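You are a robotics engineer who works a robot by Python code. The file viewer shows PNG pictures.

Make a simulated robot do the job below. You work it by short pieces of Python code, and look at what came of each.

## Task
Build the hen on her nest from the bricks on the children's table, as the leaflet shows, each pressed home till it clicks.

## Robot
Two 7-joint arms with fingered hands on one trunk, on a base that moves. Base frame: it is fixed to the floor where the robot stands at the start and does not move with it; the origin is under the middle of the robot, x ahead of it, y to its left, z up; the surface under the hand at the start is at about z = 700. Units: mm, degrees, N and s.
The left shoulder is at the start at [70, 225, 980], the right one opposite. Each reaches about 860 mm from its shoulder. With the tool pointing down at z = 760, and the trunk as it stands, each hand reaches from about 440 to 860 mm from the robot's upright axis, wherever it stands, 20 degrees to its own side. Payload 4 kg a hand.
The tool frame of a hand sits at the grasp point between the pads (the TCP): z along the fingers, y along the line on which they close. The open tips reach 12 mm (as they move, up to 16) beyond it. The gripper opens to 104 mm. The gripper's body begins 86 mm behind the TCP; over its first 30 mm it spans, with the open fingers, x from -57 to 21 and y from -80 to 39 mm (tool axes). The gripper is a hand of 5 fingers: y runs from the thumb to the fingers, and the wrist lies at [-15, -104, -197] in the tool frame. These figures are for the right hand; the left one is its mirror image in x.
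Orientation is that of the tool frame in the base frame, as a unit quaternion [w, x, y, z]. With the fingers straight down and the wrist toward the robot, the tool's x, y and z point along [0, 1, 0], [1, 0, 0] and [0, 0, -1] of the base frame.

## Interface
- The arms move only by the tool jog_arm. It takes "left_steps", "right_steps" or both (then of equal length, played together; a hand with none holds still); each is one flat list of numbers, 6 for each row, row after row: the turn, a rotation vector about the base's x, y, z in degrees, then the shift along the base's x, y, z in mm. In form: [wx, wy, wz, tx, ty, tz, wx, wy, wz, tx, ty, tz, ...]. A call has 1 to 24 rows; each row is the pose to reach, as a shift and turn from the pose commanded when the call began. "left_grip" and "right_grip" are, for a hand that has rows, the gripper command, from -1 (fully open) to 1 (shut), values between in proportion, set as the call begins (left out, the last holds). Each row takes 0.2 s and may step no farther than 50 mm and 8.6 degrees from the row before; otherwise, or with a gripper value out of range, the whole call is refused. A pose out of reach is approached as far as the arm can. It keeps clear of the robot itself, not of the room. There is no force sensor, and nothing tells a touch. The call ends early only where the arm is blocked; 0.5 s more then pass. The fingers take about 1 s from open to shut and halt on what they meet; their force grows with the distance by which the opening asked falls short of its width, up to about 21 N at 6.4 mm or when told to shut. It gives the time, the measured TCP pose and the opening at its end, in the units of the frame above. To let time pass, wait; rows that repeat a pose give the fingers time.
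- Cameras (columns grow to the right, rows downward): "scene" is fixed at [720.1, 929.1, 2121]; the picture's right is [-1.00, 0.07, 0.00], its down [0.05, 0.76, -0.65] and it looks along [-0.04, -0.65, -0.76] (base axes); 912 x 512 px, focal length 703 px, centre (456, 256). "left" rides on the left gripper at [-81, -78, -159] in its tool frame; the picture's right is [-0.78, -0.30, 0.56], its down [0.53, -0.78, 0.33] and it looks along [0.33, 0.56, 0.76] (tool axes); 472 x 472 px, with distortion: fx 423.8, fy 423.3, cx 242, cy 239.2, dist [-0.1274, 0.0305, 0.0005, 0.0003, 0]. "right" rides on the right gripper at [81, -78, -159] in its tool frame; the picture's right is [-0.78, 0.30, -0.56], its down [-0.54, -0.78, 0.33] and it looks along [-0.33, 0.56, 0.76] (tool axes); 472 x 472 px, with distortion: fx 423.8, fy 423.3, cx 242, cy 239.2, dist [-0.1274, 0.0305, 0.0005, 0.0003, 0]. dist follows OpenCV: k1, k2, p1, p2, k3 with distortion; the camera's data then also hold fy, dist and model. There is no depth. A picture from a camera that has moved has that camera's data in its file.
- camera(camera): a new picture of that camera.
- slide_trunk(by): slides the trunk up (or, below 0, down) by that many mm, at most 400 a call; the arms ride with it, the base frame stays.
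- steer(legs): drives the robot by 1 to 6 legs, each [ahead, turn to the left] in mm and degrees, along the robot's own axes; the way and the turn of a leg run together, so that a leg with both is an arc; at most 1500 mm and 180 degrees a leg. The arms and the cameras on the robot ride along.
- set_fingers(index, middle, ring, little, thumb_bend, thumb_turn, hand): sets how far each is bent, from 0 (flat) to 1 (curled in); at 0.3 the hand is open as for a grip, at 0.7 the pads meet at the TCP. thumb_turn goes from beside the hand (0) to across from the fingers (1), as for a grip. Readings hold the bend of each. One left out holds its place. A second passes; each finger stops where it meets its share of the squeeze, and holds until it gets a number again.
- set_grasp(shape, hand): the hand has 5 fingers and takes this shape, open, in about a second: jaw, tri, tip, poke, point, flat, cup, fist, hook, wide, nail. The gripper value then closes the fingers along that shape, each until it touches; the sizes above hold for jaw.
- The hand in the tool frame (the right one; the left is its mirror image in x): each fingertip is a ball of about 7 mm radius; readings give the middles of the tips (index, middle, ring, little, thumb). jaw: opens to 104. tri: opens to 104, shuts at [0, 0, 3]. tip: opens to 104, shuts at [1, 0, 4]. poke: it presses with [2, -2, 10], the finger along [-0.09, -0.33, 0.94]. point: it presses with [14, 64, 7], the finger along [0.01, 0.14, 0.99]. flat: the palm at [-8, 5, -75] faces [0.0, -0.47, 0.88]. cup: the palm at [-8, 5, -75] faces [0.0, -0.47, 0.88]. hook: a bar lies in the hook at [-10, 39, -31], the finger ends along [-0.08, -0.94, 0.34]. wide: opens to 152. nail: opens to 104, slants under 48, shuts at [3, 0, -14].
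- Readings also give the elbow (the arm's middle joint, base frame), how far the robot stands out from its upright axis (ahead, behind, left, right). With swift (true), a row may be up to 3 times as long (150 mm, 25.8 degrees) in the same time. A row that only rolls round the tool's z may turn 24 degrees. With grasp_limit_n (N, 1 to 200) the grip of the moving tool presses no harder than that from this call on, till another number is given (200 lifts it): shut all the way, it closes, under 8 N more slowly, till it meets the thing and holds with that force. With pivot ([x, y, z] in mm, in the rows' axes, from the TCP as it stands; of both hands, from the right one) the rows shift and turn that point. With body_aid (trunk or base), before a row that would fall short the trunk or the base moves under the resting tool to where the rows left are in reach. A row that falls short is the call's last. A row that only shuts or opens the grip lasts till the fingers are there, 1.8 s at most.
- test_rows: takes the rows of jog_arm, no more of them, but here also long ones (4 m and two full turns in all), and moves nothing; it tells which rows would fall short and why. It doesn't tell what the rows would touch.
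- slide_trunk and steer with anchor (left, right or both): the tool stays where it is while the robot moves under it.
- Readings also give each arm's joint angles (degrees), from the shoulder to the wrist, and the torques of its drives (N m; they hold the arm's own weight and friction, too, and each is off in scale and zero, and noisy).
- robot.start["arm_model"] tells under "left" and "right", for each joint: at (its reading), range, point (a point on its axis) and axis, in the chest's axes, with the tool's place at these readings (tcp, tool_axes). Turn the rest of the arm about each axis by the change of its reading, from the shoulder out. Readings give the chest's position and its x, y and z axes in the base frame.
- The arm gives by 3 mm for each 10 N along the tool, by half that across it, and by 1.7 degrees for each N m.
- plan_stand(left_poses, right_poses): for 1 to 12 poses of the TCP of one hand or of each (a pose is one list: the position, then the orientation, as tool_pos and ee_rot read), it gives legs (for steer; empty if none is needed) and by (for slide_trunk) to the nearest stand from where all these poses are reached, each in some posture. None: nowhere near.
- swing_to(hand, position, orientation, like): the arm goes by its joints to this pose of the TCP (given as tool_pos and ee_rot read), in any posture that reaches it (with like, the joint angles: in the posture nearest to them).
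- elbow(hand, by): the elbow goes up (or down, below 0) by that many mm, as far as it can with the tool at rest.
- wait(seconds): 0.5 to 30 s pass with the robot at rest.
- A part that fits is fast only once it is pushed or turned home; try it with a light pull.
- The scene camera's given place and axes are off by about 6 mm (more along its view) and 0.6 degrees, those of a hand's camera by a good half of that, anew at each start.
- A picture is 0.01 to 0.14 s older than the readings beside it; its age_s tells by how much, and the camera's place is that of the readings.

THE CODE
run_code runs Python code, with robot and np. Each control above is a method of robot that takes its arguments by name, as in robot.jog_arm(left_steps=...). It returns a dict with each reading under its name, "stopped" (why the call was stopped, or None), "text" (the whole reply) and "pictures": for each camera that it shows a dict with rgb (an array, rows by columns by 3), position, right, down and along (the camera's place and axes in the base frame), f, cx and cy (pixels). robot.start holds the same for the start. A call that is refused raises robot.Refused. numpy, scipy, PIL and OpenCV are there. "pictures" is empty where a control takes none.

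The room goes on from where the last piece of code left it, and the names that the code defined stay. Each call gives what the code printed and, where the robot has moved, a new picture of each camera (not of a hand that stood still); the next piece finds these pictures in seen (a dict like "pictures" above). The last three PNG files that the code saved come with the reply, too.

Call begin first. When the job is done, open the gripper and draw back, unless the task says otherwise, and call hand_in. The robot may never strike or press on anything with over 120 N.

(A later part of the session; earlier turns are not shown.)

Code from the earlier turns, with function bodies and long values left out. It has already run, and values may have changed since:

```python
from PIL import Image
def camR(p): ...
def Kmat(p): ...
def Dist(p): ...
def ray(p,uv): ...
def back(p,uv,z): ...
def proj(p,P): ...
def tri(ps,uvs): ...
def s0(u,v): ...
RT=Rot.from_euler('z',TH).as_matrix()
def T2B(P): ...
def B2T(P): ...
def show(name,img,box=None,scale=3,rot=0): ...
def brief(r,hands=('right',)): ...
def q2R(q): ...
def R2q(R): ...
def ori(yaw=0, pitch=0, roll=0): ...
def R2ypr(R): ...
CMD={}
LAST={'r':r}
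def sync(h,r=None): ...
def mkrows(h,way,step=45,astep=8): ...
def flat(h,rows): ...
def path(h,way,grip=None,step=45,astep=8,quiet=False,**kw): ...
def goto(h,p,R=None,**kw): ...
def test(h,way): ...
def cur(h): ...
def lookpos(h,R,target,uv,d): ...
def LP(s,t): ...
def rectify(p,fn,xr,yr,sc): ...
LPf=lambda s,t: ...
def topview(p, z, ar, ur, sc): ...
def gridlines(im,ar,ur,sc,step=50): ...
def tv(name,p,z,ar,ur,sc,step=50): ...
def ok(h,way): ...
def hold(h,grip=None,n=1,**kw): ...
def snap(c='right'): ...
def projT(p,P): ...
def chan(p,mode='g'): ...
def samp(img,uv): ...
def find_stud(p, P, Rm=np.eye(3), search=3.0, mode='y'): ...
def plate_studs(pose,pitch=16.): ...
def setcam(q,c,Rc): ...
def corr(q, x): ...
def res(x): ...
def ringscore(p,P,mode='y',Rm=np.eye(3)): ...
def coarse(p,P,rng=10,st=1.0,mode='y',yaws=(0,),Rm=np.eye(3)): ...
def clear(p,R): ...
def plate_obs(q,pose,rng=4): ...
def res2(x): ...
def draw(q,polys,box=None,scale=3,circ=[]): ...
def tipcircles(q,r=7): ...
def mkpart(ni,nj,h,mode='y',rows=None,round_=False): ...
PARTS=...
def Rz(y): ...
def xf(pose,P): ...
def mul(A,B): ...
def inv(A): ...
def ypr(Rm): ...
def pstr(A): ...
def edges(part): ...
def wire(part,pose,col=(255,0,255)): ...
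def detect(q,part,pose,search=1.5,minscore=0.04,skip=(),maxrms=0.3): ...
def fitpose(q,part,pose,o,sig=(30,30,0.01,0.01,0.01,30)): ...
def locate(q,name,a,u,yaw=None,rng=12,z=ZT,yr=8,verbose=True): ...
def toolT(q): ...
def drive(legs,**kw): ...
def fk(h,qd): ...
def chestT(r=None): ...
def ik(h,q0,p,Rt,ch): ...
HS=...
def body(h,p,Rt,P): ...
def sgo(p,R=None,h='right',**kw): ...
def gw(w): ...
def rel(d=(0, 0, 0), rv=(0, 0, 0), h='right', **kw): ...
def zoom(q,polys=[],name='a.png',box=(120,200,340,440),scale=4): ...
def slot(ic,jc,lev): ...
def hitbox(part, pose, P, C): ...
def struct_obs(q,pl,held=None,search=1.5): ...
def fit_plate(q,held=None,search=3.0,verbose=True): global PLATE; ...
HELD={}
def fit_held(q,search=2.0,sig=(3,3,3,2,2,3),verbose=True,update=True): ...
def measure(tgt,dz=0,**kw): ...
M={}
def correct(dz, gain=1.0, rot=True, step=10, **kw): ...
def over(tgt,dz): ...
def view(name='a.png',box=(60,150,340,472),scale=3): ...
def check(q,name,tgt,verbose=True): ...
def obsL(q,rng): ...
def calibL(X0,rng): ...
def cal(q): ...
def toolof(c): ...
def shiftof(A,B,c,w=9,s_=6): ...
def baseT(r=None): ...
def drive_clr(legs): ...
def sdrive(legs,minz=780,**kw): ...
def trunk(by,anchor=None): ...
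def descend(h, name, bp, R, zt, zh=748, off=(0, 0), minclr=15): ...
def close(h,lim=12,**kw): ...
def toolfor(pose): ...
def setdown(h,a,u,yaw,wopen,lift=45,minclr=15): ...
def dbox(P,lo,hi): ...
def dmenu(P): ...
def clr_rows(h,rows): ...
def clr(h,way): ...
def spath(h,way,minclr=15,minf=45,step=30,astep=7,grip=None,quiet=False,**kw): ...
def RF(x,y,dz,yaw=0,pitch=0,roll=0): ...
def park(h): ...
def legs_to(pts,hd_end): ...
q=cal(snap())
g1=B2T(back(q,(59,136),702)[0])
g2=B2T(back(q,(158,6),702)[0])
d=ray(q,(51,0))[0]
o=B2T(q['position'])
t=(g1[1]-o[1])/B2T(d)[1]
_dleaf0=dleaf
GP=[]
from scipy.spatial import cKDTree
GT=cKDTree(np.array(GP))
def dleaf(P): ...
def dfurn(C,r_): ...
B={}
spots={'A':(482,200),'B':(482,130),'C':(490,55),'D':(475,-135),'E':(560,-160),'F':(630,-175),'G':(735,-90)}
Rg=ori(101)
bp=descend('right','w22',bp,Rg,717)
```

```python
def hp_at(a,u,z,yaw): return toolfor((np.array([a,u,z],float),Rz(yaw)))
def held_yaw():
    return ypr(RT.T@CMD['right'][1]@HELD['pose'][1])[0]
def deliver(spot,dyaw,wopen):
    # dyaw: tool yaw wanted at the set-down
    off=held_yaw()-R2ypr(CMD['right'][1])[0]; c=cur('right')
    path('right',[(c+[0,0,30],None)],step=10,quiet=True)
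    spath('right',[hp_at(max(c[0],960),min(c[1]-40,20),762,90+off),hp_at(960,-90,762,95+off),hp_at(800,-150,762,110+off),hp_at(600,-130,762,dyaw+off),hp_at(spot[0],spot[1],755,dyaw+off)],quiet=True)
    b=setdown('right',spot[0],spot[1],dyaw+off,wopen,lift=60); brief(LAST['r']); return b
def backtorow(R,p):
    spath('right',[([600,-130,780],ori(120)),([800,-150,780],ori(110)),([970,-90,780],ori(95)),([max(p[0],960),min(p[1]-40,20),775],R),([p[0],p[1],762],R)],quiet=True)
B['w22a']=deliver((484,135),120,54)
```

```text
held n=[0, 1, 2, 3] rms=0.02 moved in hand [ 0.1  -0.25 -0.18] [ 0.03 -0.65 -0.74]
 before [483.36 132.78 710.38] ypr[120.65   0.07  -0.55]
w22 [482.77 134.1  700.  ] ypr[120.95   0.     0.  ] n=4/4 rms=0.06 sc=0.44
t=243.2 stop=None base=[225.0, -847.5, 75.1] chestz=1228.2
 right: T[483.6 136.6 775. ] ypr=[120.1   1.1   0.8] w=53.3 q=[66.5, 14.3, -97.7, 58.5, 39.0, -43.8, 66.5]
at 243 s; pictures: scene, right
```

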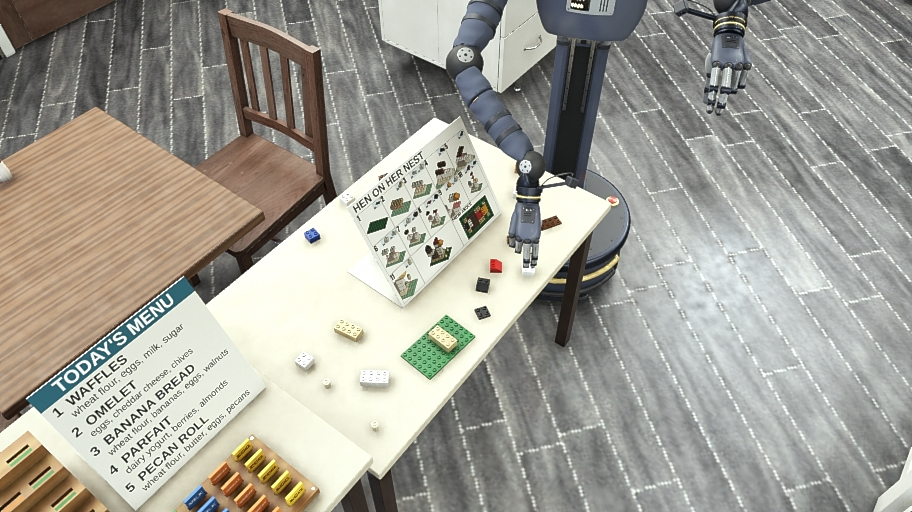

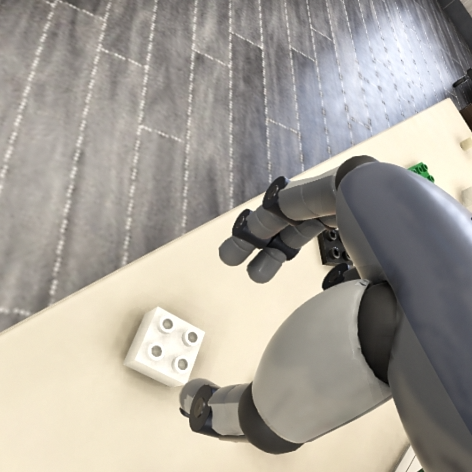

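```python
bp=B['b22']; Rg=ori(ypr(bp[1])[0],0,6)
backtorow(Rg,bp[0])
bp=descend('right','b22',bp,Rg,717); close('right')
B['b22']=deliver((486,58),120,54)
```

```text
b22 [997.26  96.12 700.  ] ypr[63.9 -0.   0. ] n=2/4 rms=0.01 sc=0.45
b22 [996.93  95.91 700.  ] ypr[63.96  0.    0.  ] n=4/4 rms=0.05 sc=0.66
 last correction [-0.06 -1.45 -3.68]
b22 [996.89  95.68 700.  ] ypr[63.85  0.   -0.  ] n=3/4 rms=0.05 sc=0.64
 tool-brick [-1.25  0.57 16.04]
 held n=[0, 1, 2] rms=0.01 moved in hand [-0.35 -3.96 -0.18] [-1.62 -0.81  3.09]
 width 27.5 brick [996.79  92.01 700.19] ypr[66.95  1.07 -1.37] tips [[9.0, 18.0, 3.7], [-9.6, 18.9, 3.6], [0.0, -22.5, 3.1]]
 held n=[0, 1, 2, 3] rms=0.03 moved in hand [-0.03 -1.06  0.9 ] [-0.6  -0.79 -0.71]
 before [483.94  55.58 710.85] ypr[122.18   0.9   -0.28]
b22 [484.67  56.87 700.  ] ypr[122.53   0.     0.  ] n=4/4 rms=0.05 sc=0.61
t=276.8 stop=None base=[225.0, -847.5, 75.1] chestz=1227.4
 right: T[483.3  58.1 775.8] ypr=[119.6   1.9   7.6] w=54.2 q=[67.8, 19.9, -104.7, 77.9, 29.2, -46.5, 88.7]
at 277 s; pictures: scene, right
```

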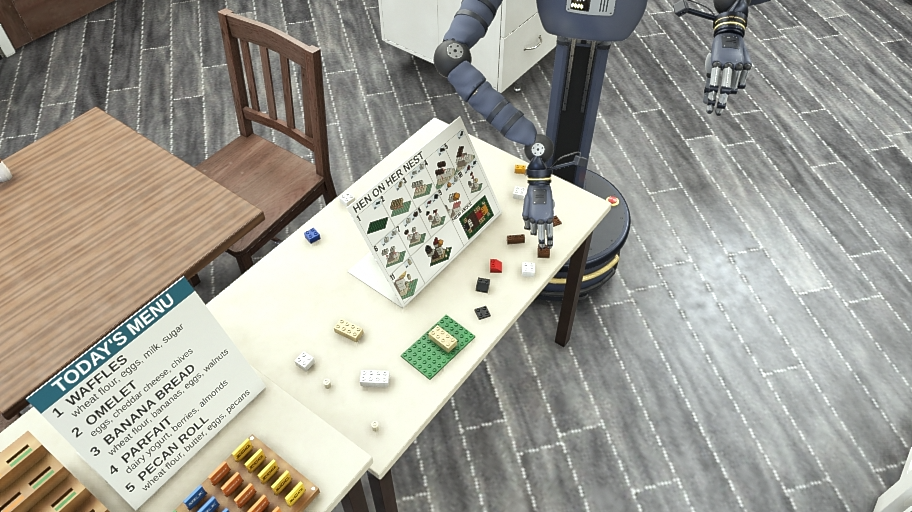

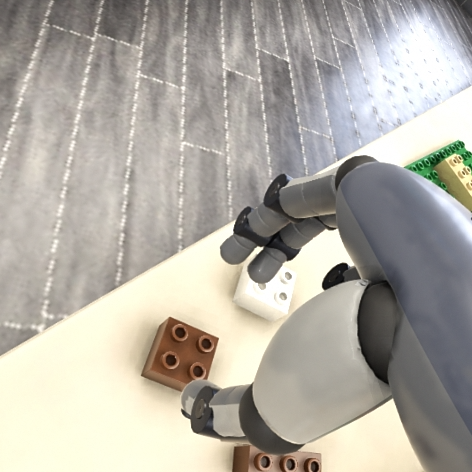

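```python
spath('right',[([560,-20,820],ori(120)),([690,-130,860],ori(150,-5))],quiet=True)
q=cal(snap()); im1=tv(None,q,715,(420,860),(-240,120),2)
spath('right',[([790,-160,850],ori(115,-5)),([900,-150,850],ori(120,-5))],quiet=True)
q2=cal(snap()); im2=tv(None,q2,715,(420,860),(-240,120),2)
Image.fromarray(np.hstack([im1,im2])).save('a.png')
```

```text
right hand would fall short: row 1, 2 (row 1: joint 4 at its end (1 is at the shoulder); short by 63.0 mm and 21.0 degrees; the last pose is in reach with the trunk moved by 50.0 mm; with body_aid the robot looks for a place from which the rows are in reach)
right fingertips at the last pose, as now bent (base frame): [[583.0, -664.0, 846.0], [601.0, -667.0, 846.0], [610.0, -706.0, 909.0], [620.0, -709.0, 915.0], [579.0, -733.0, 852.0]]
Traceback (most recent call last):
  File "code56", line 4, in <module>
    spath('right',[([790,-160,850],ori(115,-5)),([900,-150,850],ori(120,-5))],quiet=True)
    ~~~~~^^^^^^^^^^^^^^^^^^^^^^^^^^^^^^^^^^^^^^^^^^^^^^^^^^^^^^^^^^^^^^^^^^^^^^^^^^^^^^^^
  File "code44", line 19, in spath
    if not ok(h,way): raise RuntimeError('not in reach')
                      ^^^^^^^^^^^^^^^^^^^^^^^^^^^^^^^^^^
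RuntimeError: not in reach
at 281 s; pictures: scene, right
```

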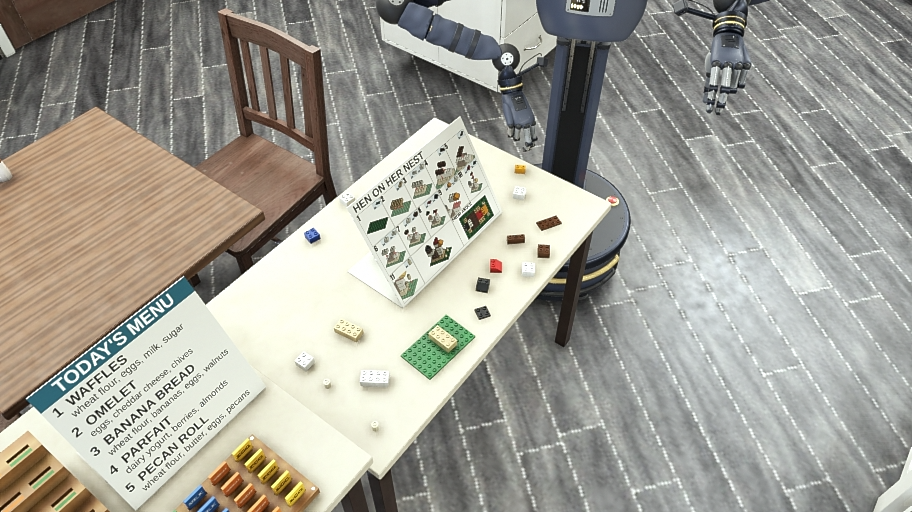

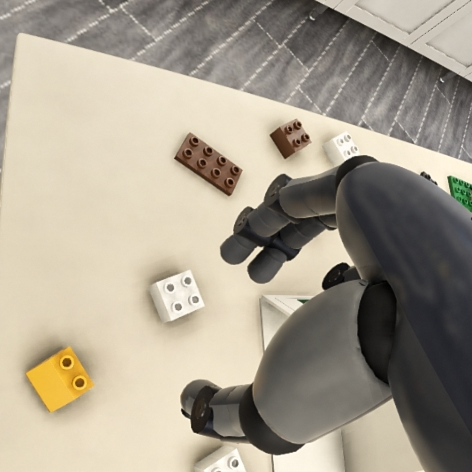

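```python
def at(q,uv,z): return B2T(back(q,uv,z)[0])[:2]
B['bpl']=locate(q,'bpl',*at(q,(210,162),711)); B['w22c']=locate(q,'w22',*at(q,(179,294),723.7)); B['oslope']=locate(q,'oslope',*at(q,(62,378),720))
print('corner',at(q,(19,33),700))
spath('right',[([680,-130,790],ori(125))],quiet=True)
bp=B['tan3']; Rg=ori(ypr(bp[1])[0],0,20)
hold('right',gw(84))
spath('right',[([800,-150,780],ori(110)),([970,-90,780],ori(95)),([960,0,775],Rg),([bp[0][0],bp[0][1],755],Rg)],quiet=True)
bp=descend('right','tan',bp,Rg,716); close('right')
```

```text
bpl [528.83 -43.67 700.  ] ypr[60.96 -0.    0.  ] n=8/8 rms=0.09 sc=0.54
w22 [655.05 -88.45 700.  ] ypr[19.86 -0.   -0.  ] n=4/4 rms=0.02 sc=0.41
oslope [ 711.34 -178.91  700.  ] ypr[30.11  0.   -0.  ] n=2/2 rms=0.00 sc=0.48
corner [ 429.84 -217.13]
tan [910.43  31.18 700.  ] ypr[69.83 -0.    0.  ] n=8/8 rms=0.06 sc=0.62
tan [910.22  31.06 700.  ] ypr[69.82  0.   -0.  ] n=8/8 rms=0.06 sc=0.56
 last correction [-0.83 -1.38 -3.41]
tan [909.73  31.43 700.  ] ypr[69.8 -0.  -0. ] n=8/8 rms=0.06 sc=0.50
 tool-brick [ 0.48 -0.41 16.3 ]
 held n=[0, 1, 2, 3, 4, 5, 6, 7] rms=0.06 moved in hand [-0.09 -1.2   0.92] [-0.53 -0.9   0.47]
 width 57.2 brick [909.69  30.15 700.91] ypr[70.25  0.2  -1.03] tips [[9.5, 35.9, 3.9], [-8.6, 34.6, 3.6], [0.1, -38.1, 2.1]]
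at 295 s; pictures: scene, right
```

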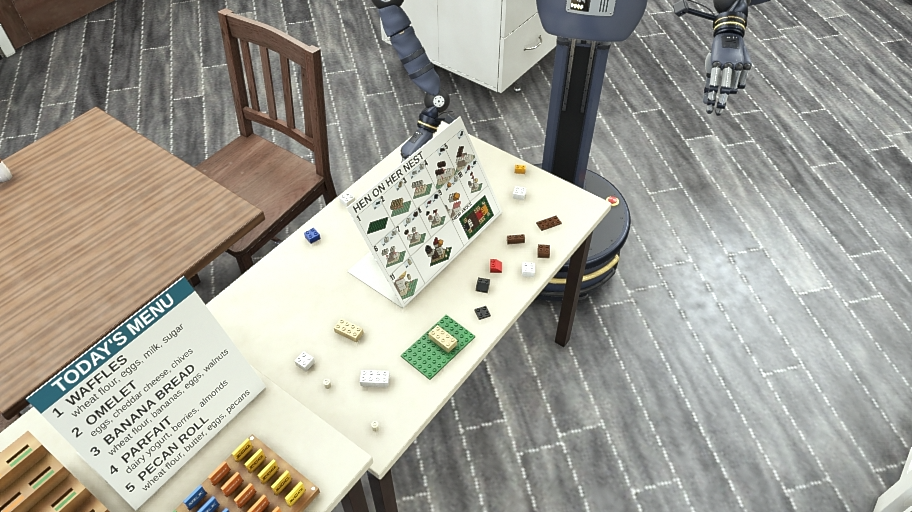

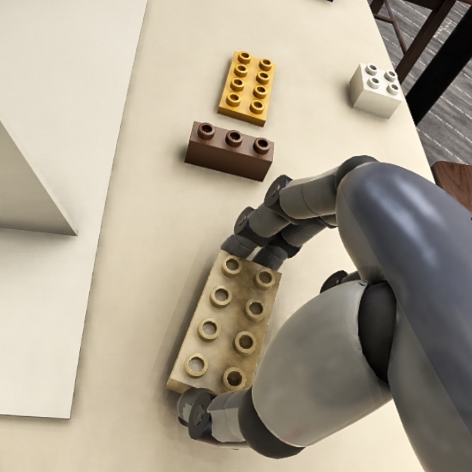

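```python
B['tan3']=deliver((492,-150),140,84)
bp=B['b13b']; Rg=ori(ypr(bp[1])[0],0,16)
hold('right',gw(38))
backtorow(Rg,bp[0])
bp=descend('right','b13',bp,Rg,716); close('right',8)
```

```text
held n=[0, 1, 2, 3, 4, 5, 6, 7] rms=0.04 moved in hand [-0.27  0.   -0.63] [-0.8   0.75  0.32]
 before [ 489.47 -150.04  708.74] ypr[140.86  -0.05   1.13]
tan [ 491.21 -151.38  700.  ] ypr[140.82  -0.    -0.  ] n=7/8 rms=0.10 sc=0.54
t=311.0 stop=None base=[225.0, -847.5, 75.1] chestz=1227.3
 right: T[ 489.7 -150.1  778.8] ypr=[139.8   0.3  19.8] w=82.6 q=[69.4, 22.2, -118.1, 105.0, 12.3, -42.1, 107.8]
b13 [915.07 134.69 700.  ] ypr[81.27  0.    0.  ] n=3/3 rms=0.02 sc=0.58
b13 [916.32 135.71 700.  ] ypr[79.27  0.    0.  ] n=1/3 rms=0.00 sc=0.40
 last correction [ 0.62 -0.76 -4.07]
b13 [916.14 135.49 700.  ] ypr[81.27 -0.   -0.  ] n=1/3 rms=0.00 sc=0.42
 tool-brick [ 0.62 -0.28 15.65]
 held n=[1] rms=0.00 moved in hand [ 0.09 -0.92 -0.34] [0.17 0.02 0.  ]
 width 11.8 brick [916.27 134.57 699.35] ypr[81.27 -0.11  0.02] tips [[8.3, 10.3, 4.2], [-8.6, 11.5, 5.0], [-0.1, -14.8, 3.0]]
at 324 s; pictures: scene, right
```

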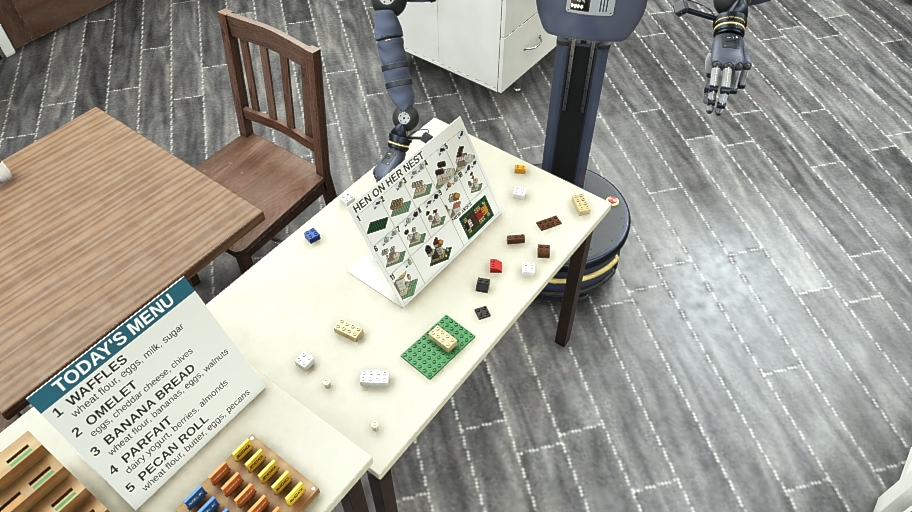

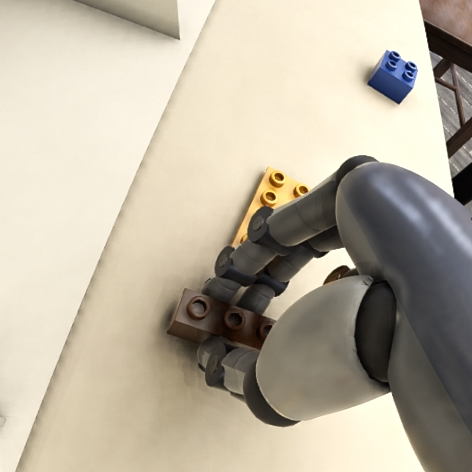

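```python
B['b13b']=deliver((585,-165),115,38)
bp=B['w22b']; Rg=ori(82)
hold('right',gw(54))
spath('right',[([800,-150,780],ori(110)),([970,-90,780],ori(95)),([1020,60,780],Rg),([1025,170,775],Rg)],quiet=True)
q=cal(snap()); bp=locate(q,'w22',1031.5,221,yaw=82,rng=6)
print(test('right',[(np.r_[bp[0][:2],716],Rg)])[:200]); brief(LAST['r'])
```

```text
held n=[0, 1] rms=0.01 moved in hand [ 0.1  -0.18  0.41] [ 0.35 -0.63  4.33]
 before [ 583.99 -166.71  709.22] ypr[118.98   0.12  -0.73]
b13 [ 582.98 -166.2   700.  ] ypr[118.86  -0.    -0.  ] n=3/3 rms=0.10 sc=0.63
t=341.2 stop=None base=[225.0, -847.5, 75.1] chestz=1226.3
 right: T[ 582.7 -164.4  777.2] ypr=[115.    0.1  16.5] w=38.2 q=[54.8, 31.9, -111.8, 121.1, 0.2, -73.7, 119.4]
w22 [1032.83  220.78  700.  ] ypr[81.87 -0.    0.  ] n=3/4 rms=0.06 sc=0.36
every row is in reach
right fingertips at the last pose, as now bent (base frame): [[948.0, -475.0, 715.0], [959.0, -488.0, 715.0], [939.0, -527.0, 774.0], [945.0, -536.0, 781.0], [901.0, -526.0, 716.
t=348.0 stop=None base=[225.0, -847.5, 75.1] chestz=1229.8
 right: T[1023.4  168.   777.9] ypr=[81.8  0.1  0. ] w=53.3 q=[66.0, 77.3, -109.2, 86.6, 30.9, -31.5, 90.0]
at 348 s; pictures: scene, right
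```

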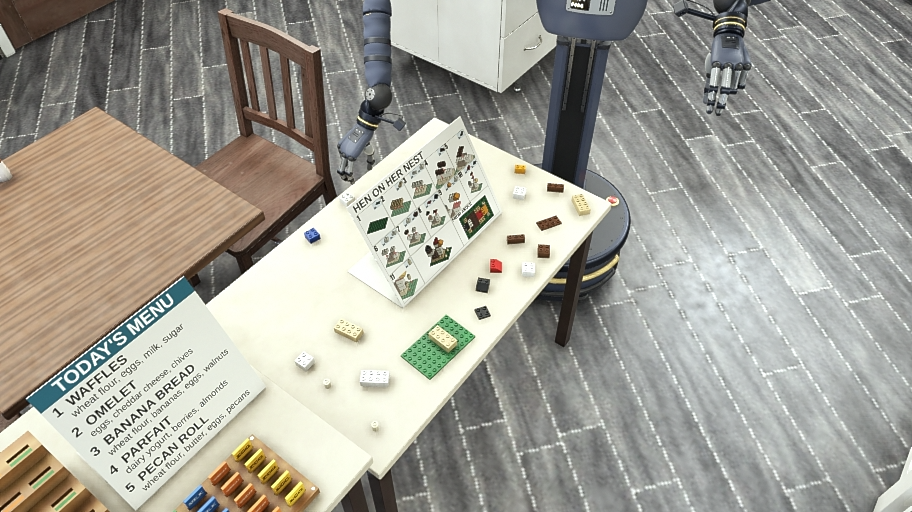

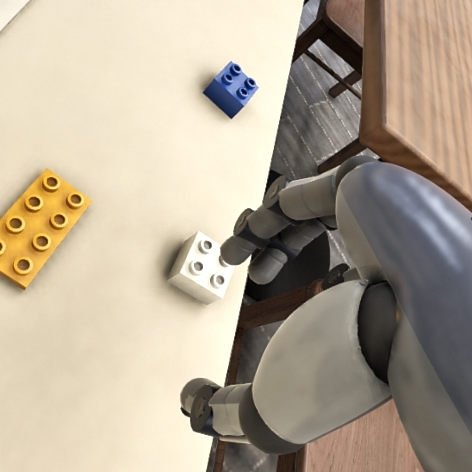

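```python
bp=descend('right','w22',bp,Rg,717); close('right')
off=held_yaw()-R2ypr(CMD['right'][1])[0]; c=cur('right')
path('right',[(c+[0,0,30],None)],step=10,quiet=True)
spath('right',[hp_at(1010,20,762,90+off),hp_at(960,-90,762,95+off),hp_at(800,-150,762,110+off),hp_at(600,-130,762,120+off),hp_at(500,90,765,120+off)],quiet=True)
trunk(-100,'right'); brief(LAST['r'])
B['w22b']=setdown('right',482,208,118+off,54,lift=60); brief(LAST['r'])
spath('right',[([500,90,780],ori(120))],quiet=True)
trunk(100,'right'); brief(LAST['r'])
```

```text
w22 [1032.61  220.5   700.  ] ypr[82.11 -0.   -0.  ] n=4/4 rms=0.07 sc=0.53
w22 [1031.7   220.49  700.  ] ypr[81.99  0.    0.  ] n=4/4 rms=0.08 sc=0.56
 last correction [-1.19 -1.66 -3.88]
w22 [1032.37  220.51  700.  ] ypr[81.94  0.    0.  ] n=4/4 rms=0.06 sc=0.56
 tool-brick [-0.55 -0.76 17.45]
 held n=[0, 1, 2, 3] rms=0.05 moved in hand [ 0.25 -3.18 -0.62] [-0.31 -0.43  2.26]
 width 26.5 brick [1032.71  217.21  699.53] ypr[84.19  0.26 -0.46] tips [[9.2, 17.9, 4.3], [-9.5, 19.7, 3.9], [0.2, -23.6, 2.7]]
t=370.9 stop=None base=[225.0, -847.5, 75.1] chestz=1130.9
 right: T[498.6  90.3 784.9] ypr=[120.1   0.1   0.4] w=24.3 q=[77.2, 23.8, -97.8, 85.0, 42.7, -60.2, 73.2]
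 held n=[0, 1, 2, 3] rms=0.03 moved in hand [-0.76 -0.41  0.16] [-0.55 -0.32  0.58]
 before [481.78 209.35 708.54] ypr[120.62   0.59   0.04]
w22 [481.65 209.61 700.  ] ypr[121.   0.   0.] n=4/4 rms=0.06 sc=0.50
t=378.6 stop=None base=[225.0, -847.5, 75.1] chestz=1128.6
 right: T[483.  211.6 777.7] ypr=[117.6   1.    0.7] w=53.1 q=[76.3, 13.3, -93.7, 49.5, 55.7, -47.2, 49.7]
t=383.1 stop=None base=[225.0, -847.5, 75.1] chestz=1227.1
 right: T[499.8  89.3 777.8] ypr=[119.9   0.2   0. ] w=53.0 q=[67.8, 19.0, -101.8, 73.0, 34.1, -50.7, 77.1]
at 383 s; pictures: scene, right
```

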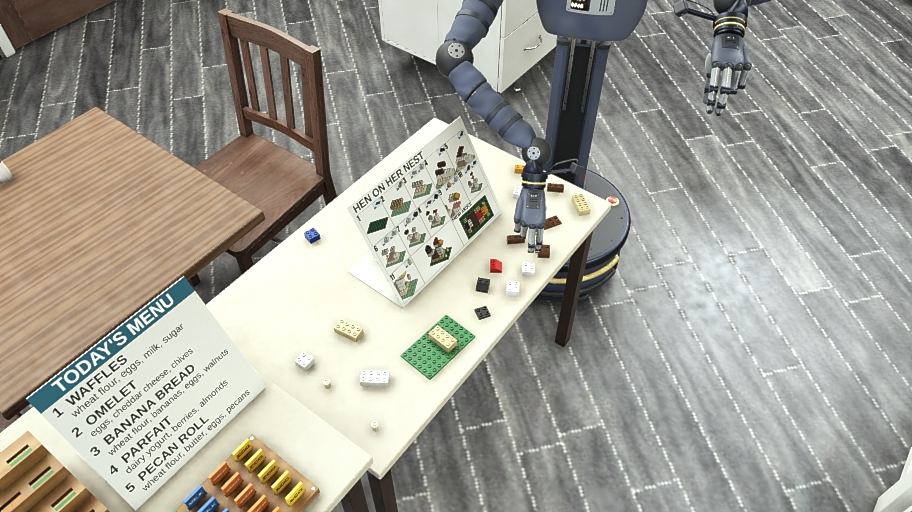

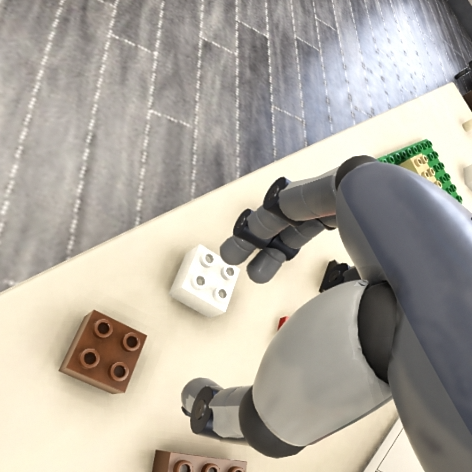

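```python
Rg=ori(107)
spath('right',[([600,-130,780],ori(120)),([800,-140,780],ori(110)),([830,-100,775],Rg)],quiet=True)
q=cal(snap()); bp=locate(q,'w23',806,-58,yaw=107,rng=12); Rg=ori(ypr(bp[1])[0])
print(clr('right',[(np.r_[bp[0][:2],750],Rg),(np.r_[bp[0][:2],717],Rg)]))
bp=descend('right','w23',bp,Rg,717); close('right')
off=held_yaw()-R2ypr(CMD['right'][1])[0]
path('right',[(cur('right')+[0,0,30],None)],step=10,quiet=True)
spath('right',[hp_at(780,-140,762,110+off),hp_at(600,-130,762,130+off),hp_at(475,-16,762,135)],quiet=True)
q=cal(snap()); hp=fit_held(q)
T=(np.array([470,-16,700.]),Rz(140))
zoom(q,wire(PARTS['w23'],T,(0,255,255)),box=(0,100,400,472),scale=2);
```

```text
w23 [804.93 -58.46 700.  ] ypr[108.72   0.    -0.  ] n=6/6 rms=0.07 sc=0.51
((42.3, 5, 2, 5), (143.3, 18, 4))
w23 [804.3  -58.47 700.  ] ypr[108.69  -0.    -0.  ] n=6/6 rms=0.04 sc=0.54
w23 [805.06 -57.41 700.  ] ypr[108.63  -0.    -0.  ] n=6/6 rms=0.11 sc=0.59
 last correction [-0.46 -0.66 -4.26]
w23 [803.51 -57.71 700.  ] ypr[108.63  -0.    -0.  ] n=5/6 rms=0.05 sc=0.47
 tool-brick [-0.35 -0.18 15.72]
 held n=[0, 1, 2, 3, 5] rms=0.07 moved in hand [ 0.74 -2.7   0.  ] [-0.38  0.35 -1.38]
 width 28.6 brick [804.09 -60.04 700.32] ypr[107.26   0.25   0.45] tips [[8.5, 20.3, 4.0], [-9.4, 19.3, 3.9], [0.1, -24.2, 3.4]]
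 held n=[0, 1, 2, 3] rms=0.05 moved in hand [-0.13  0.65 -0.23] [-0.13 -0.37 -0.71]
at 399 s; pictures: scene, right, a.png
```

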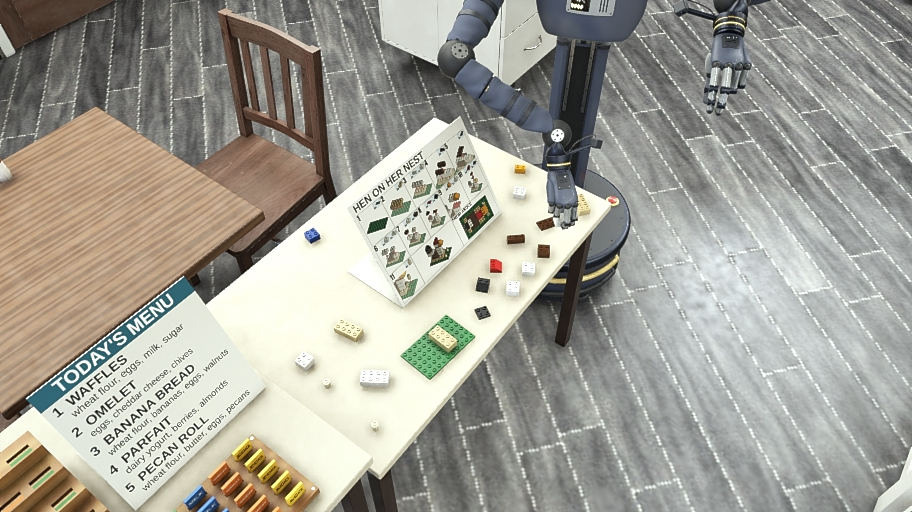

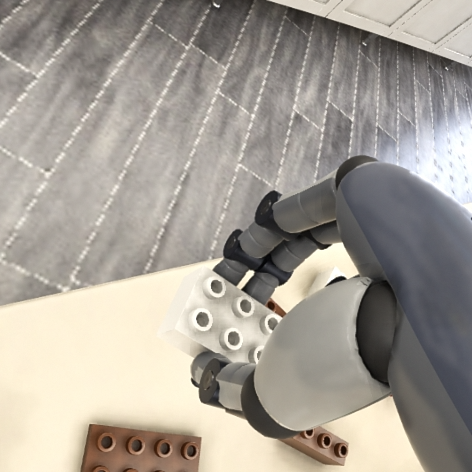

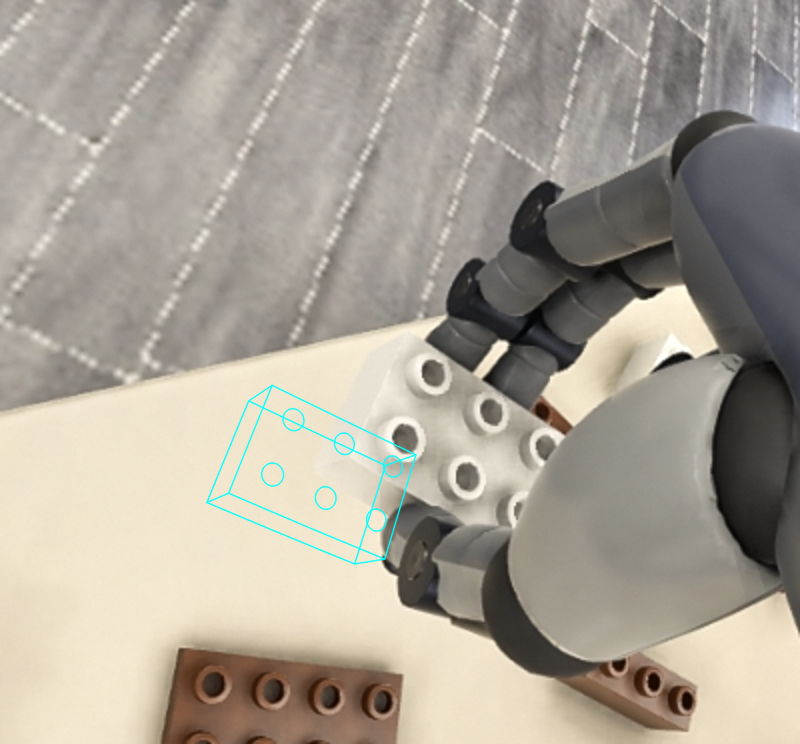

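```python
B['w23']=setdown('right',468,-14,140,50,lift=60)
bp=B['rpl']; Rg=ori(ypr(bp[1])[0]+90,1.3,0)
hold('right',gw(68))
spath('right',[([600,-130,780],ori(120)),([800,-150,780],ori(100)),([905,-100,765],Rg)],quiet=True)
bp=descend('right','rpl',bp,Rg,710.5,zh=738); print(toolT(M['q'])[0]-cur('right'))
close('right',8)
z1=zoom(M['q'],wire(PARTS['rpl'],M['hp'])+tipcircles(M['q']),None,box=(140,220,320,440),scale=3)
rel([0,0,16],step=8,quiet=True); q=cal(snap()); hp=fit_held(q); print(pstr(hp),LAST['r']['right_width'])
z2=zoom(q,wire(PARTS['rpl'],hp),None,box=(140,220,320,440),scale=3); Image.fromarray(np.hstack([z1,z2])).save('a.png')
```

```text
held n=[0, 1, 2, 3, 5] rms=0.10 moved in hand [-0.2   0.05  0.03] [-1.01  0.28  1.62]
 before [467.68 -13.35 710.56] ypr[141.71   0.26   0.97]
w23 [468.1  -12.33 700.  ] ypr[141.29   0.    -0.  ] n=6/6 rms=0.06 sc=0.46
rpl [904.87 -98.86 700.  ] ypr[-23.53   0.     0.  ] n=6/6 rms=0.07 sc=0.55
rpl [905.97 -98.41 700.  ] ypr[-23.54  -0.     0.  ] n=6/6 rms=0.06 sc=0.56
 last correction [ 0.24  0.06 -3.64]
rpl [906.07 -98.91 700.  ] ypr[-23.6   0.    0. ] n=6/6 rms=0.06 sc=0.59
 tool-brick [-0.21  0.03 11.89]
[1.13 0.69 2.74]
 held n=[0, 1, 2, 3, 4, 5] rms=0.04 moved in hand [-1.49 -1.86 -0.12] [ 0.29 -0.23 -1.52]
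 width 53.1 brick [ 903.35 -101.85  700.83] ypr[-24.98  -0.04   0.01] tips [[7.9, 30.4, 4.2], [-8.0, 29.6, 3.2], [0.1, -38.3, 4.0]]
 held: no studs
[ 903.61 -100.66  715.38] ypr[-25.01  -0.3    0.49] 27.1
at 416 s; pictures: scene, right, a.png
```

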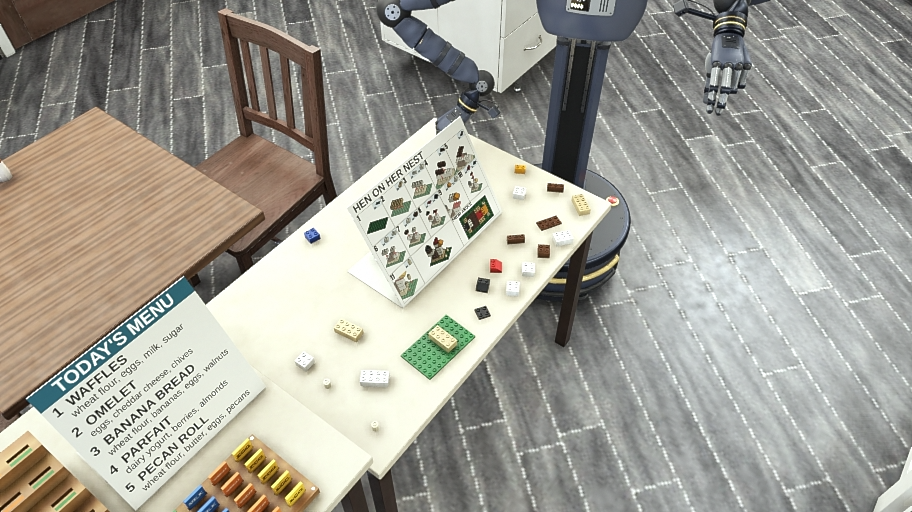

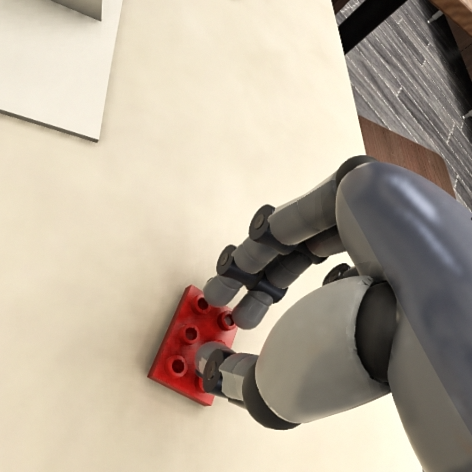

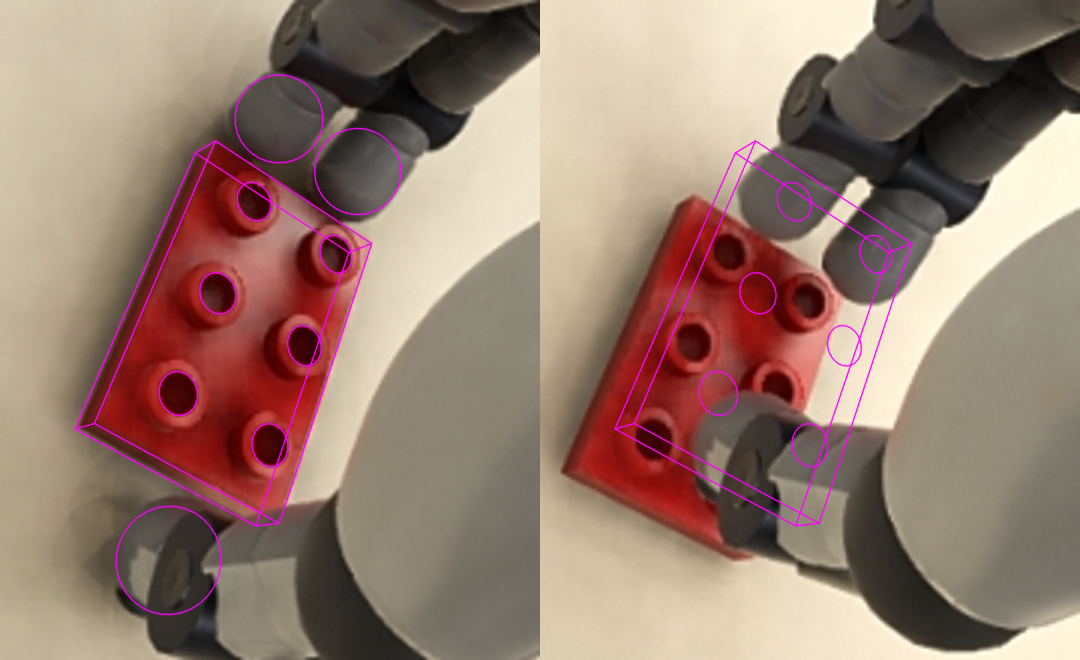

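```python
hold('right',gw(64)); rel([0,0,8],quiet=True)
q=cal(snap()); bp=locate(q,'rpl',903.4,-101.8,yaw=-25,rng=6)
Rg=ori(ypr(bp[1])[0]+90,0,0)
bp=descend('right','rpl',bp,Rg,713,zh=730); print(toolT(M['q'])[0]-cur('right'))
close('right',8)
z1=zoom(M['q'],wire(PARTS['rpl'],M['hp'])+tipcircles(M['q']),None,box=(140,220,320,440),scale=3)
rel([0,0,12],step=6,quiet=True); q=cal(snap()); hp=fit_held(q); print(pstr(hp),LAST['r']['right_width'])
z2=zoom(q,wire(PARTS['rpl'],hp),None,box=(140,220,320,440),scale=3); Image.fromarray(np.hstack([z1,z2])).save('a.png')
```

```text
rpl [ 901.21 -104.76  700.  ] ypr[-24.38  -0.     0.  ] n=6/6 rms=0.07 sc=0.60
rpl [ 900.51 -105.69  700.  ] ypr[-24.48   0.     0.  ] n=6/6 rms=0.03 sc=0.56
rpl [ 901.06 -106.25  700.  ] ypr[-24.5  -0.   -0. ] n=6/6 rms=0.06 sc=0.56
 last correction [ 0.24 -0.4  -3.69]
rpl [ 901.12 -105.53  700.  ] ypr[-24.47  -0.     0.  ] n=6/6 rms=0.13 sc=0.61
 tool-brick [-0.2  -0.18 13.28]
[-0.58 -0.01  2.07]
 held n=[0, 1, 2, 3, 4, 5] rms=0.04 moved in hand [-1.46 -2.21 -0.51] [ 0.01 -0.12 -0.67]
 width 39.9 brick [ 899.97 -107.78  699.53] ypr[-25.1   -0.16  -0.02] tips [[8.1, 24.7, 4.0], [-8.3, 25.2, 4.9], [-0.9, -29.4, 3.0]]
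 held: no studs
[ 901.38 -107.41  711.13] ypr[-25.16  -0.19  -0.01] 27.7
at 423 s; pictures: scene, right, a.png
```

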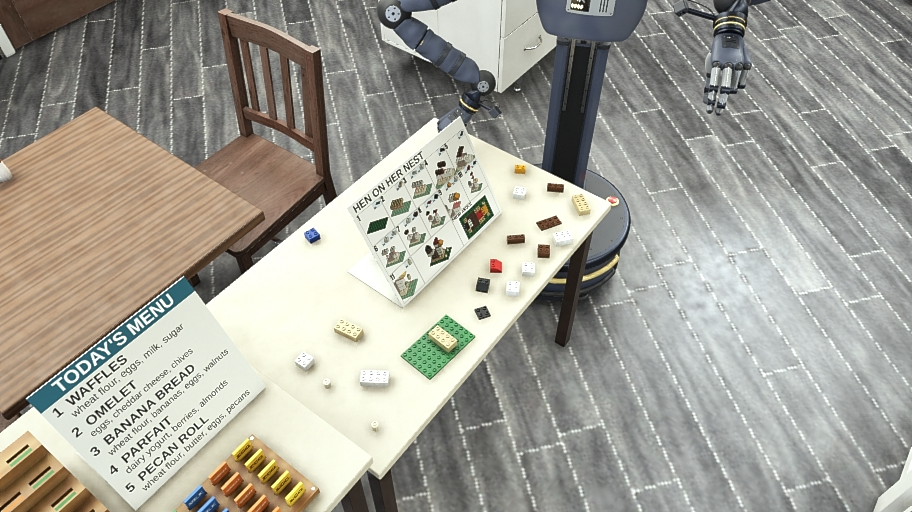

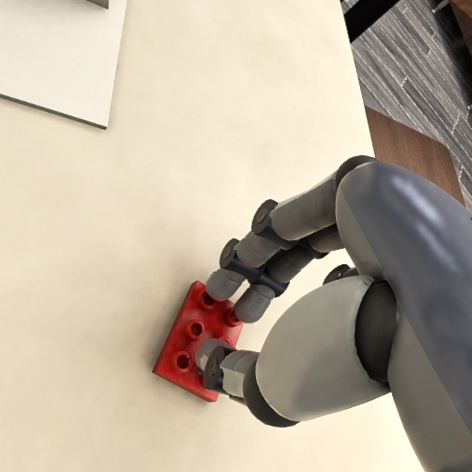

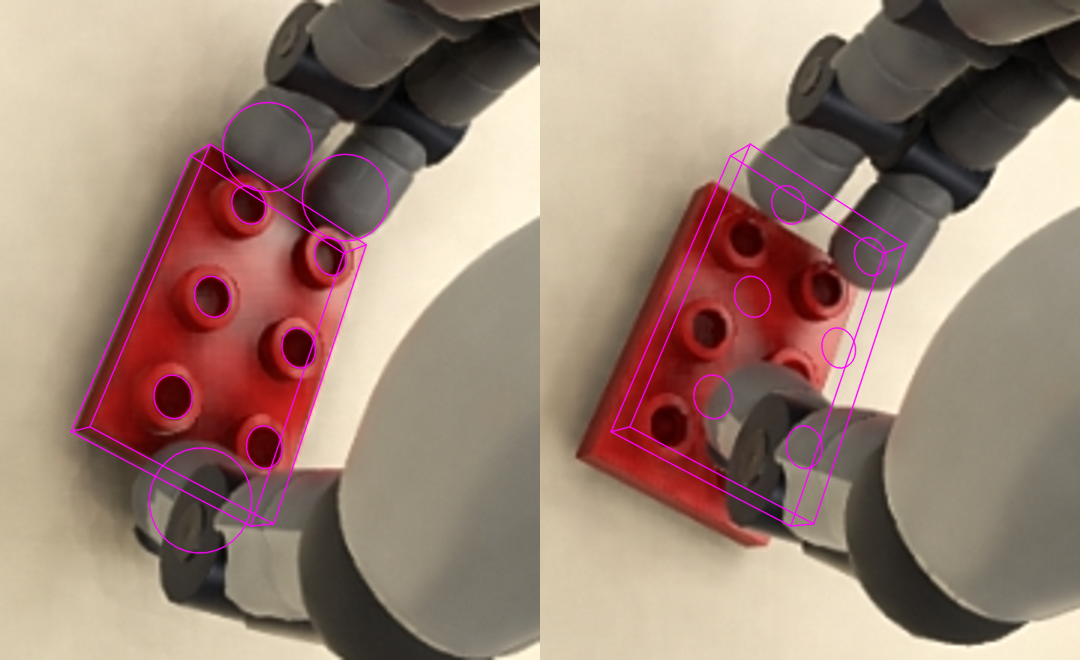

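```python
hold('right',gw(60)); rel([0,0,35],step=12,quiet=True)
q=cal(snap()); bp=locate(q,'rpl',900,-108,yaw=-25,rng=6)
Y=ypr(bp[1])[0]+180; Rg=ori(Y)
spath('right',[([bp[0][0],bp[0][1],765],Rg)])
r=robot.set_grasp(shape='nail',hand='right'); LAST['r']=r
ims=[]
for w in (60,48,42,32,16):
    r=hold('right',gw(w)); f=np.array(r['right_fingertips']); print(w,r['right_width'],f[0],f[4],r['right_bend'])
    q=cal(snap()); ims.append(zoom(q,tipcircles(q),None,box=(160,200,320,450),scale=2))
Image.fromarray(np.hstack(ims)).save('a.png')
```

```text
rpl [ 898.98 -110.82  700.  ] ypr[-25.5   0.    0. ] n=6/6 rms=0.07 sc=0.57
clr (121.4, 4, 11, 12) (185.1, 18, 0)
t=428.6 stop=None base=[225.0, -847.5, 75.1] chestz=1224.8
 right: T[ 900.  -111.5  767.4] ypr=[154.6   0.    0.1] w=60.5 q=[51.6, 90.1, -115.0, 122.0, -19.9, -10.2, 75.3]
  elbow [1185.42 -190.47 1204.7 ]
60 59.6 [ 0.  37.1 -5.5] [  0.3 -38.5  -5.2] [0.51, 0.93, 0.95, 0.96, 0.38, 1.0]
48 48.8 [  0.8  30.5 -12.2] [  0.5 -31.8 -14.1] [0.59, 0.93, 0.95, 0.96, 0.38, 1.0]
42 42.4 [  1.4  28.1 -14.4] [  0.9 -28.3 -15.4] [0.63, 0.93, 0.95, 0.96, 0.41, 1.0]
32 31.9 [  2.2  22.5 -14. ] [  1.9 -23.9 -15.4] [0.7, 0.93, 0.95, 0.96, 0.5, 1.0]
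16 15.9 [  3.7  14.  -14.4] [  1.3 -16.  -16. ] [0.73, 0.93, 0.96, 0.97, 0.5, 1.0]
at 435 s; pictures: scene, right, a.png
```

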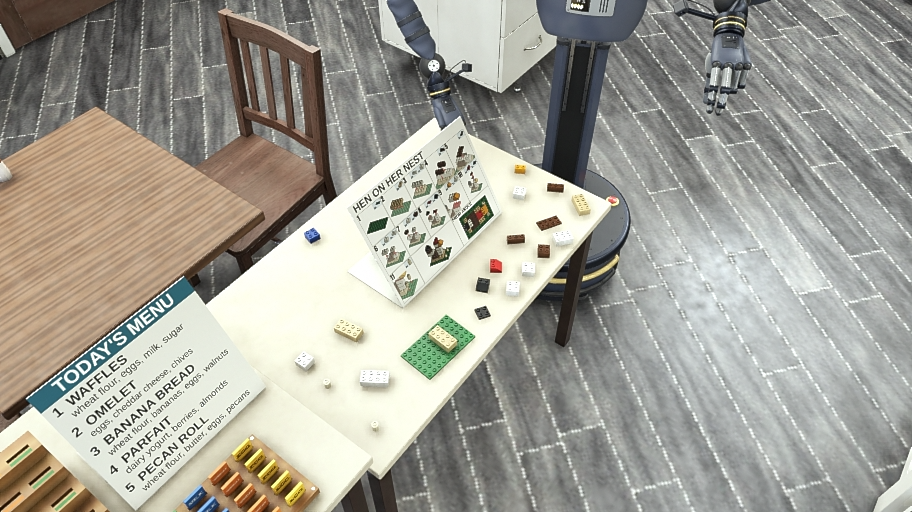

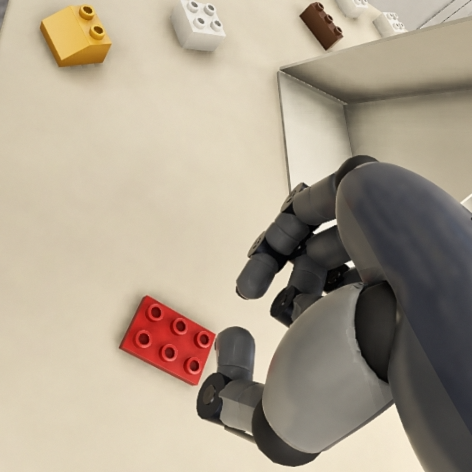

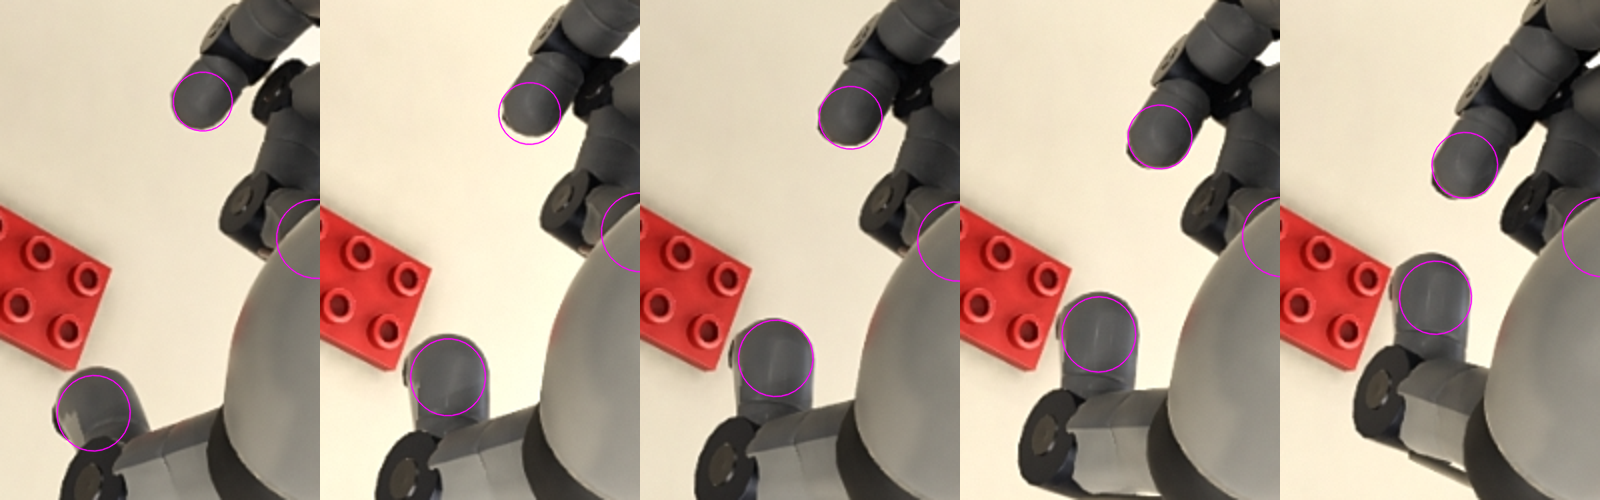

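```python
hold('right',gw(42))
def relpose(q,name,bp):
    part=PARTS[name]; o=detect(q,part,bp,search=2.5); b,e=fitpose(q,part,bp,o,sig=(5,5,1.0,0.1,0.1,5)); return b,len(o),e
o_=Rz(Y)@[0,-1.5,0]; o_=bp[1].T@o_
bp=descend('right','rpl',bp,Rg,698,zh=716,off=o_[:2])
for k in range(5):
    rel([0,0,-1.5],quiet=True); q=cal(snap()); b,n,e=relpose(q,'rpl',bp)
    print(cur('right')[2].round(1),(toolT(q)[0]-b[0]).round(2),n,LAST['r']['right_fingertips'][0],LAST['r']['right_fingertips'][4])
zoom(q,wire(PARTS['rpl'],b),box=(140,220,320,440),scale=3);
```

```text
rpl [ 899.   -111.24  700.  ] ypr[-25.6  -0.    0. ] n=6/6 rms=0.06 sc=0.56
rpl [ 898.96 -110.93  700.  ] ypr[-25.55  -0.     0.  ] n=5/6 rms=0.28 sc=0.48
 last correction [-0.29  0.58 -4.45]
rpl [ 898.79 -111.46  700.  ] ypr[-25.56  -0.    -0.  ] n=5/6 rms=0.06 sc=0.43
 tool-brick [-1.39  1.29 -3.13]
695.5 [-0.52  2.49 -4.6 ] 5 [1.5, 28.5, -14.0] [2.2, -28.9, -13.7]
694.0 [-0.08  2.16 -5.18] 5 [1.5, 28.5, -14.0] [2.2, -28.9, -13.7]
692.5 [-0.16  2.53 -6.97] 4 [1.5, 28.5, -14.0] [1.7, -29.0, -15.3]
691.0 [-0.41  2.84 -7.41] 5 [1.5, 28.5, -14.0] [0.4, -28.6, -15.3]
689.5 [-0.91  3.29 -7.79] 5 [1.5, 28.5, -14.0] [0.4, -28.6, -15.3]
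at 442 s; pictures: scene, right, a.png
```

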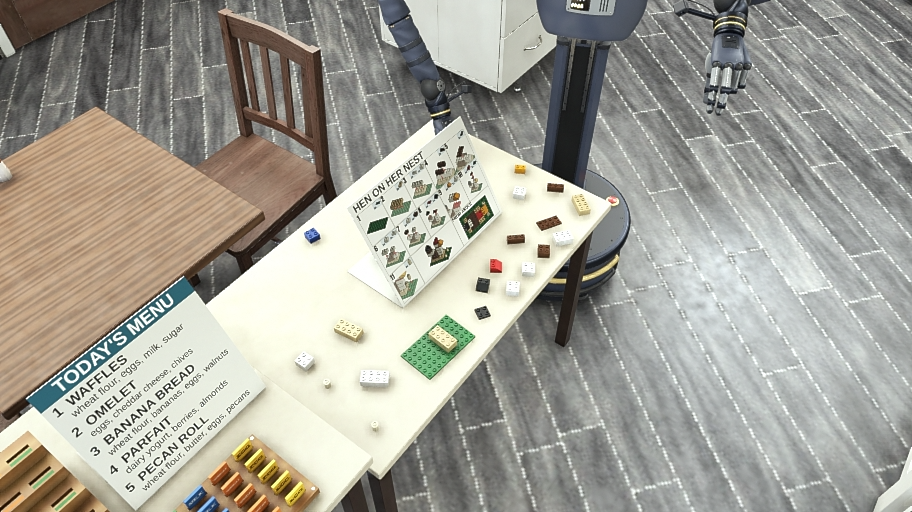

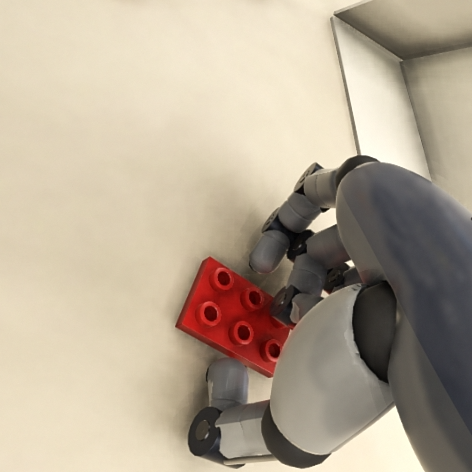

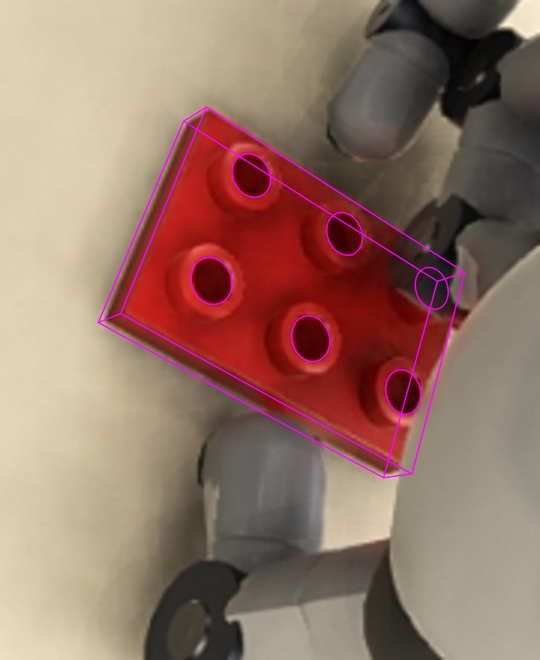

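```python
rel([0,0,2],quiet=True); q=cal(snap()); b,n,e=relpose(q,'rpl',bp); print(toolT(q)[0]-b[0])
HELD.update(name='rpl',pose=mul(inv(toolT(q)),b),skip=())
close('right',5)
z1=zoom(M['q'],wire(PARTS['rpl'],M['hp']),None,box=(140,220,320,440),scale=3)
rel([0,0,16],step=8,quiet=True); q=cal(snap()); hp=fit_held(q); print(pstr(hp),LAST['r']['right_width'])
z2=zoom(q,wire(PARTS['rpl'],hp),None,box=(140,220,320,440),scale=3); Image.fromarray(np.hstack([z1,z2])).save('a.png')
```

```text
[-0.09  1.94 -6.82]
 held n=[2, 3, 4, 5] rms=0.03 moved in hand [ 0.32 -0.8   0.92] [-0.34 -0.28 -0.1 ]
 width 26.4 brick [ 899.81 -113.17  701.11] ypr[-25.65  -0.62  -0.32] tips [[2.5, 19.6, -15.2], [-8.6, -4.0, -52.9], [1.7, -22.5, -15.9]]
 held n=[2, 3, 4, 5] rms=0.03 moved in hand [-0.07  0.32 -1.1 ] [ 3.3  -1.07  0.47]
[ 900.4  -112.31  715.56] ypr[-25.18  -0.13   3.22] 26.1
at 445 s; pictures: scene, right, a.png
```

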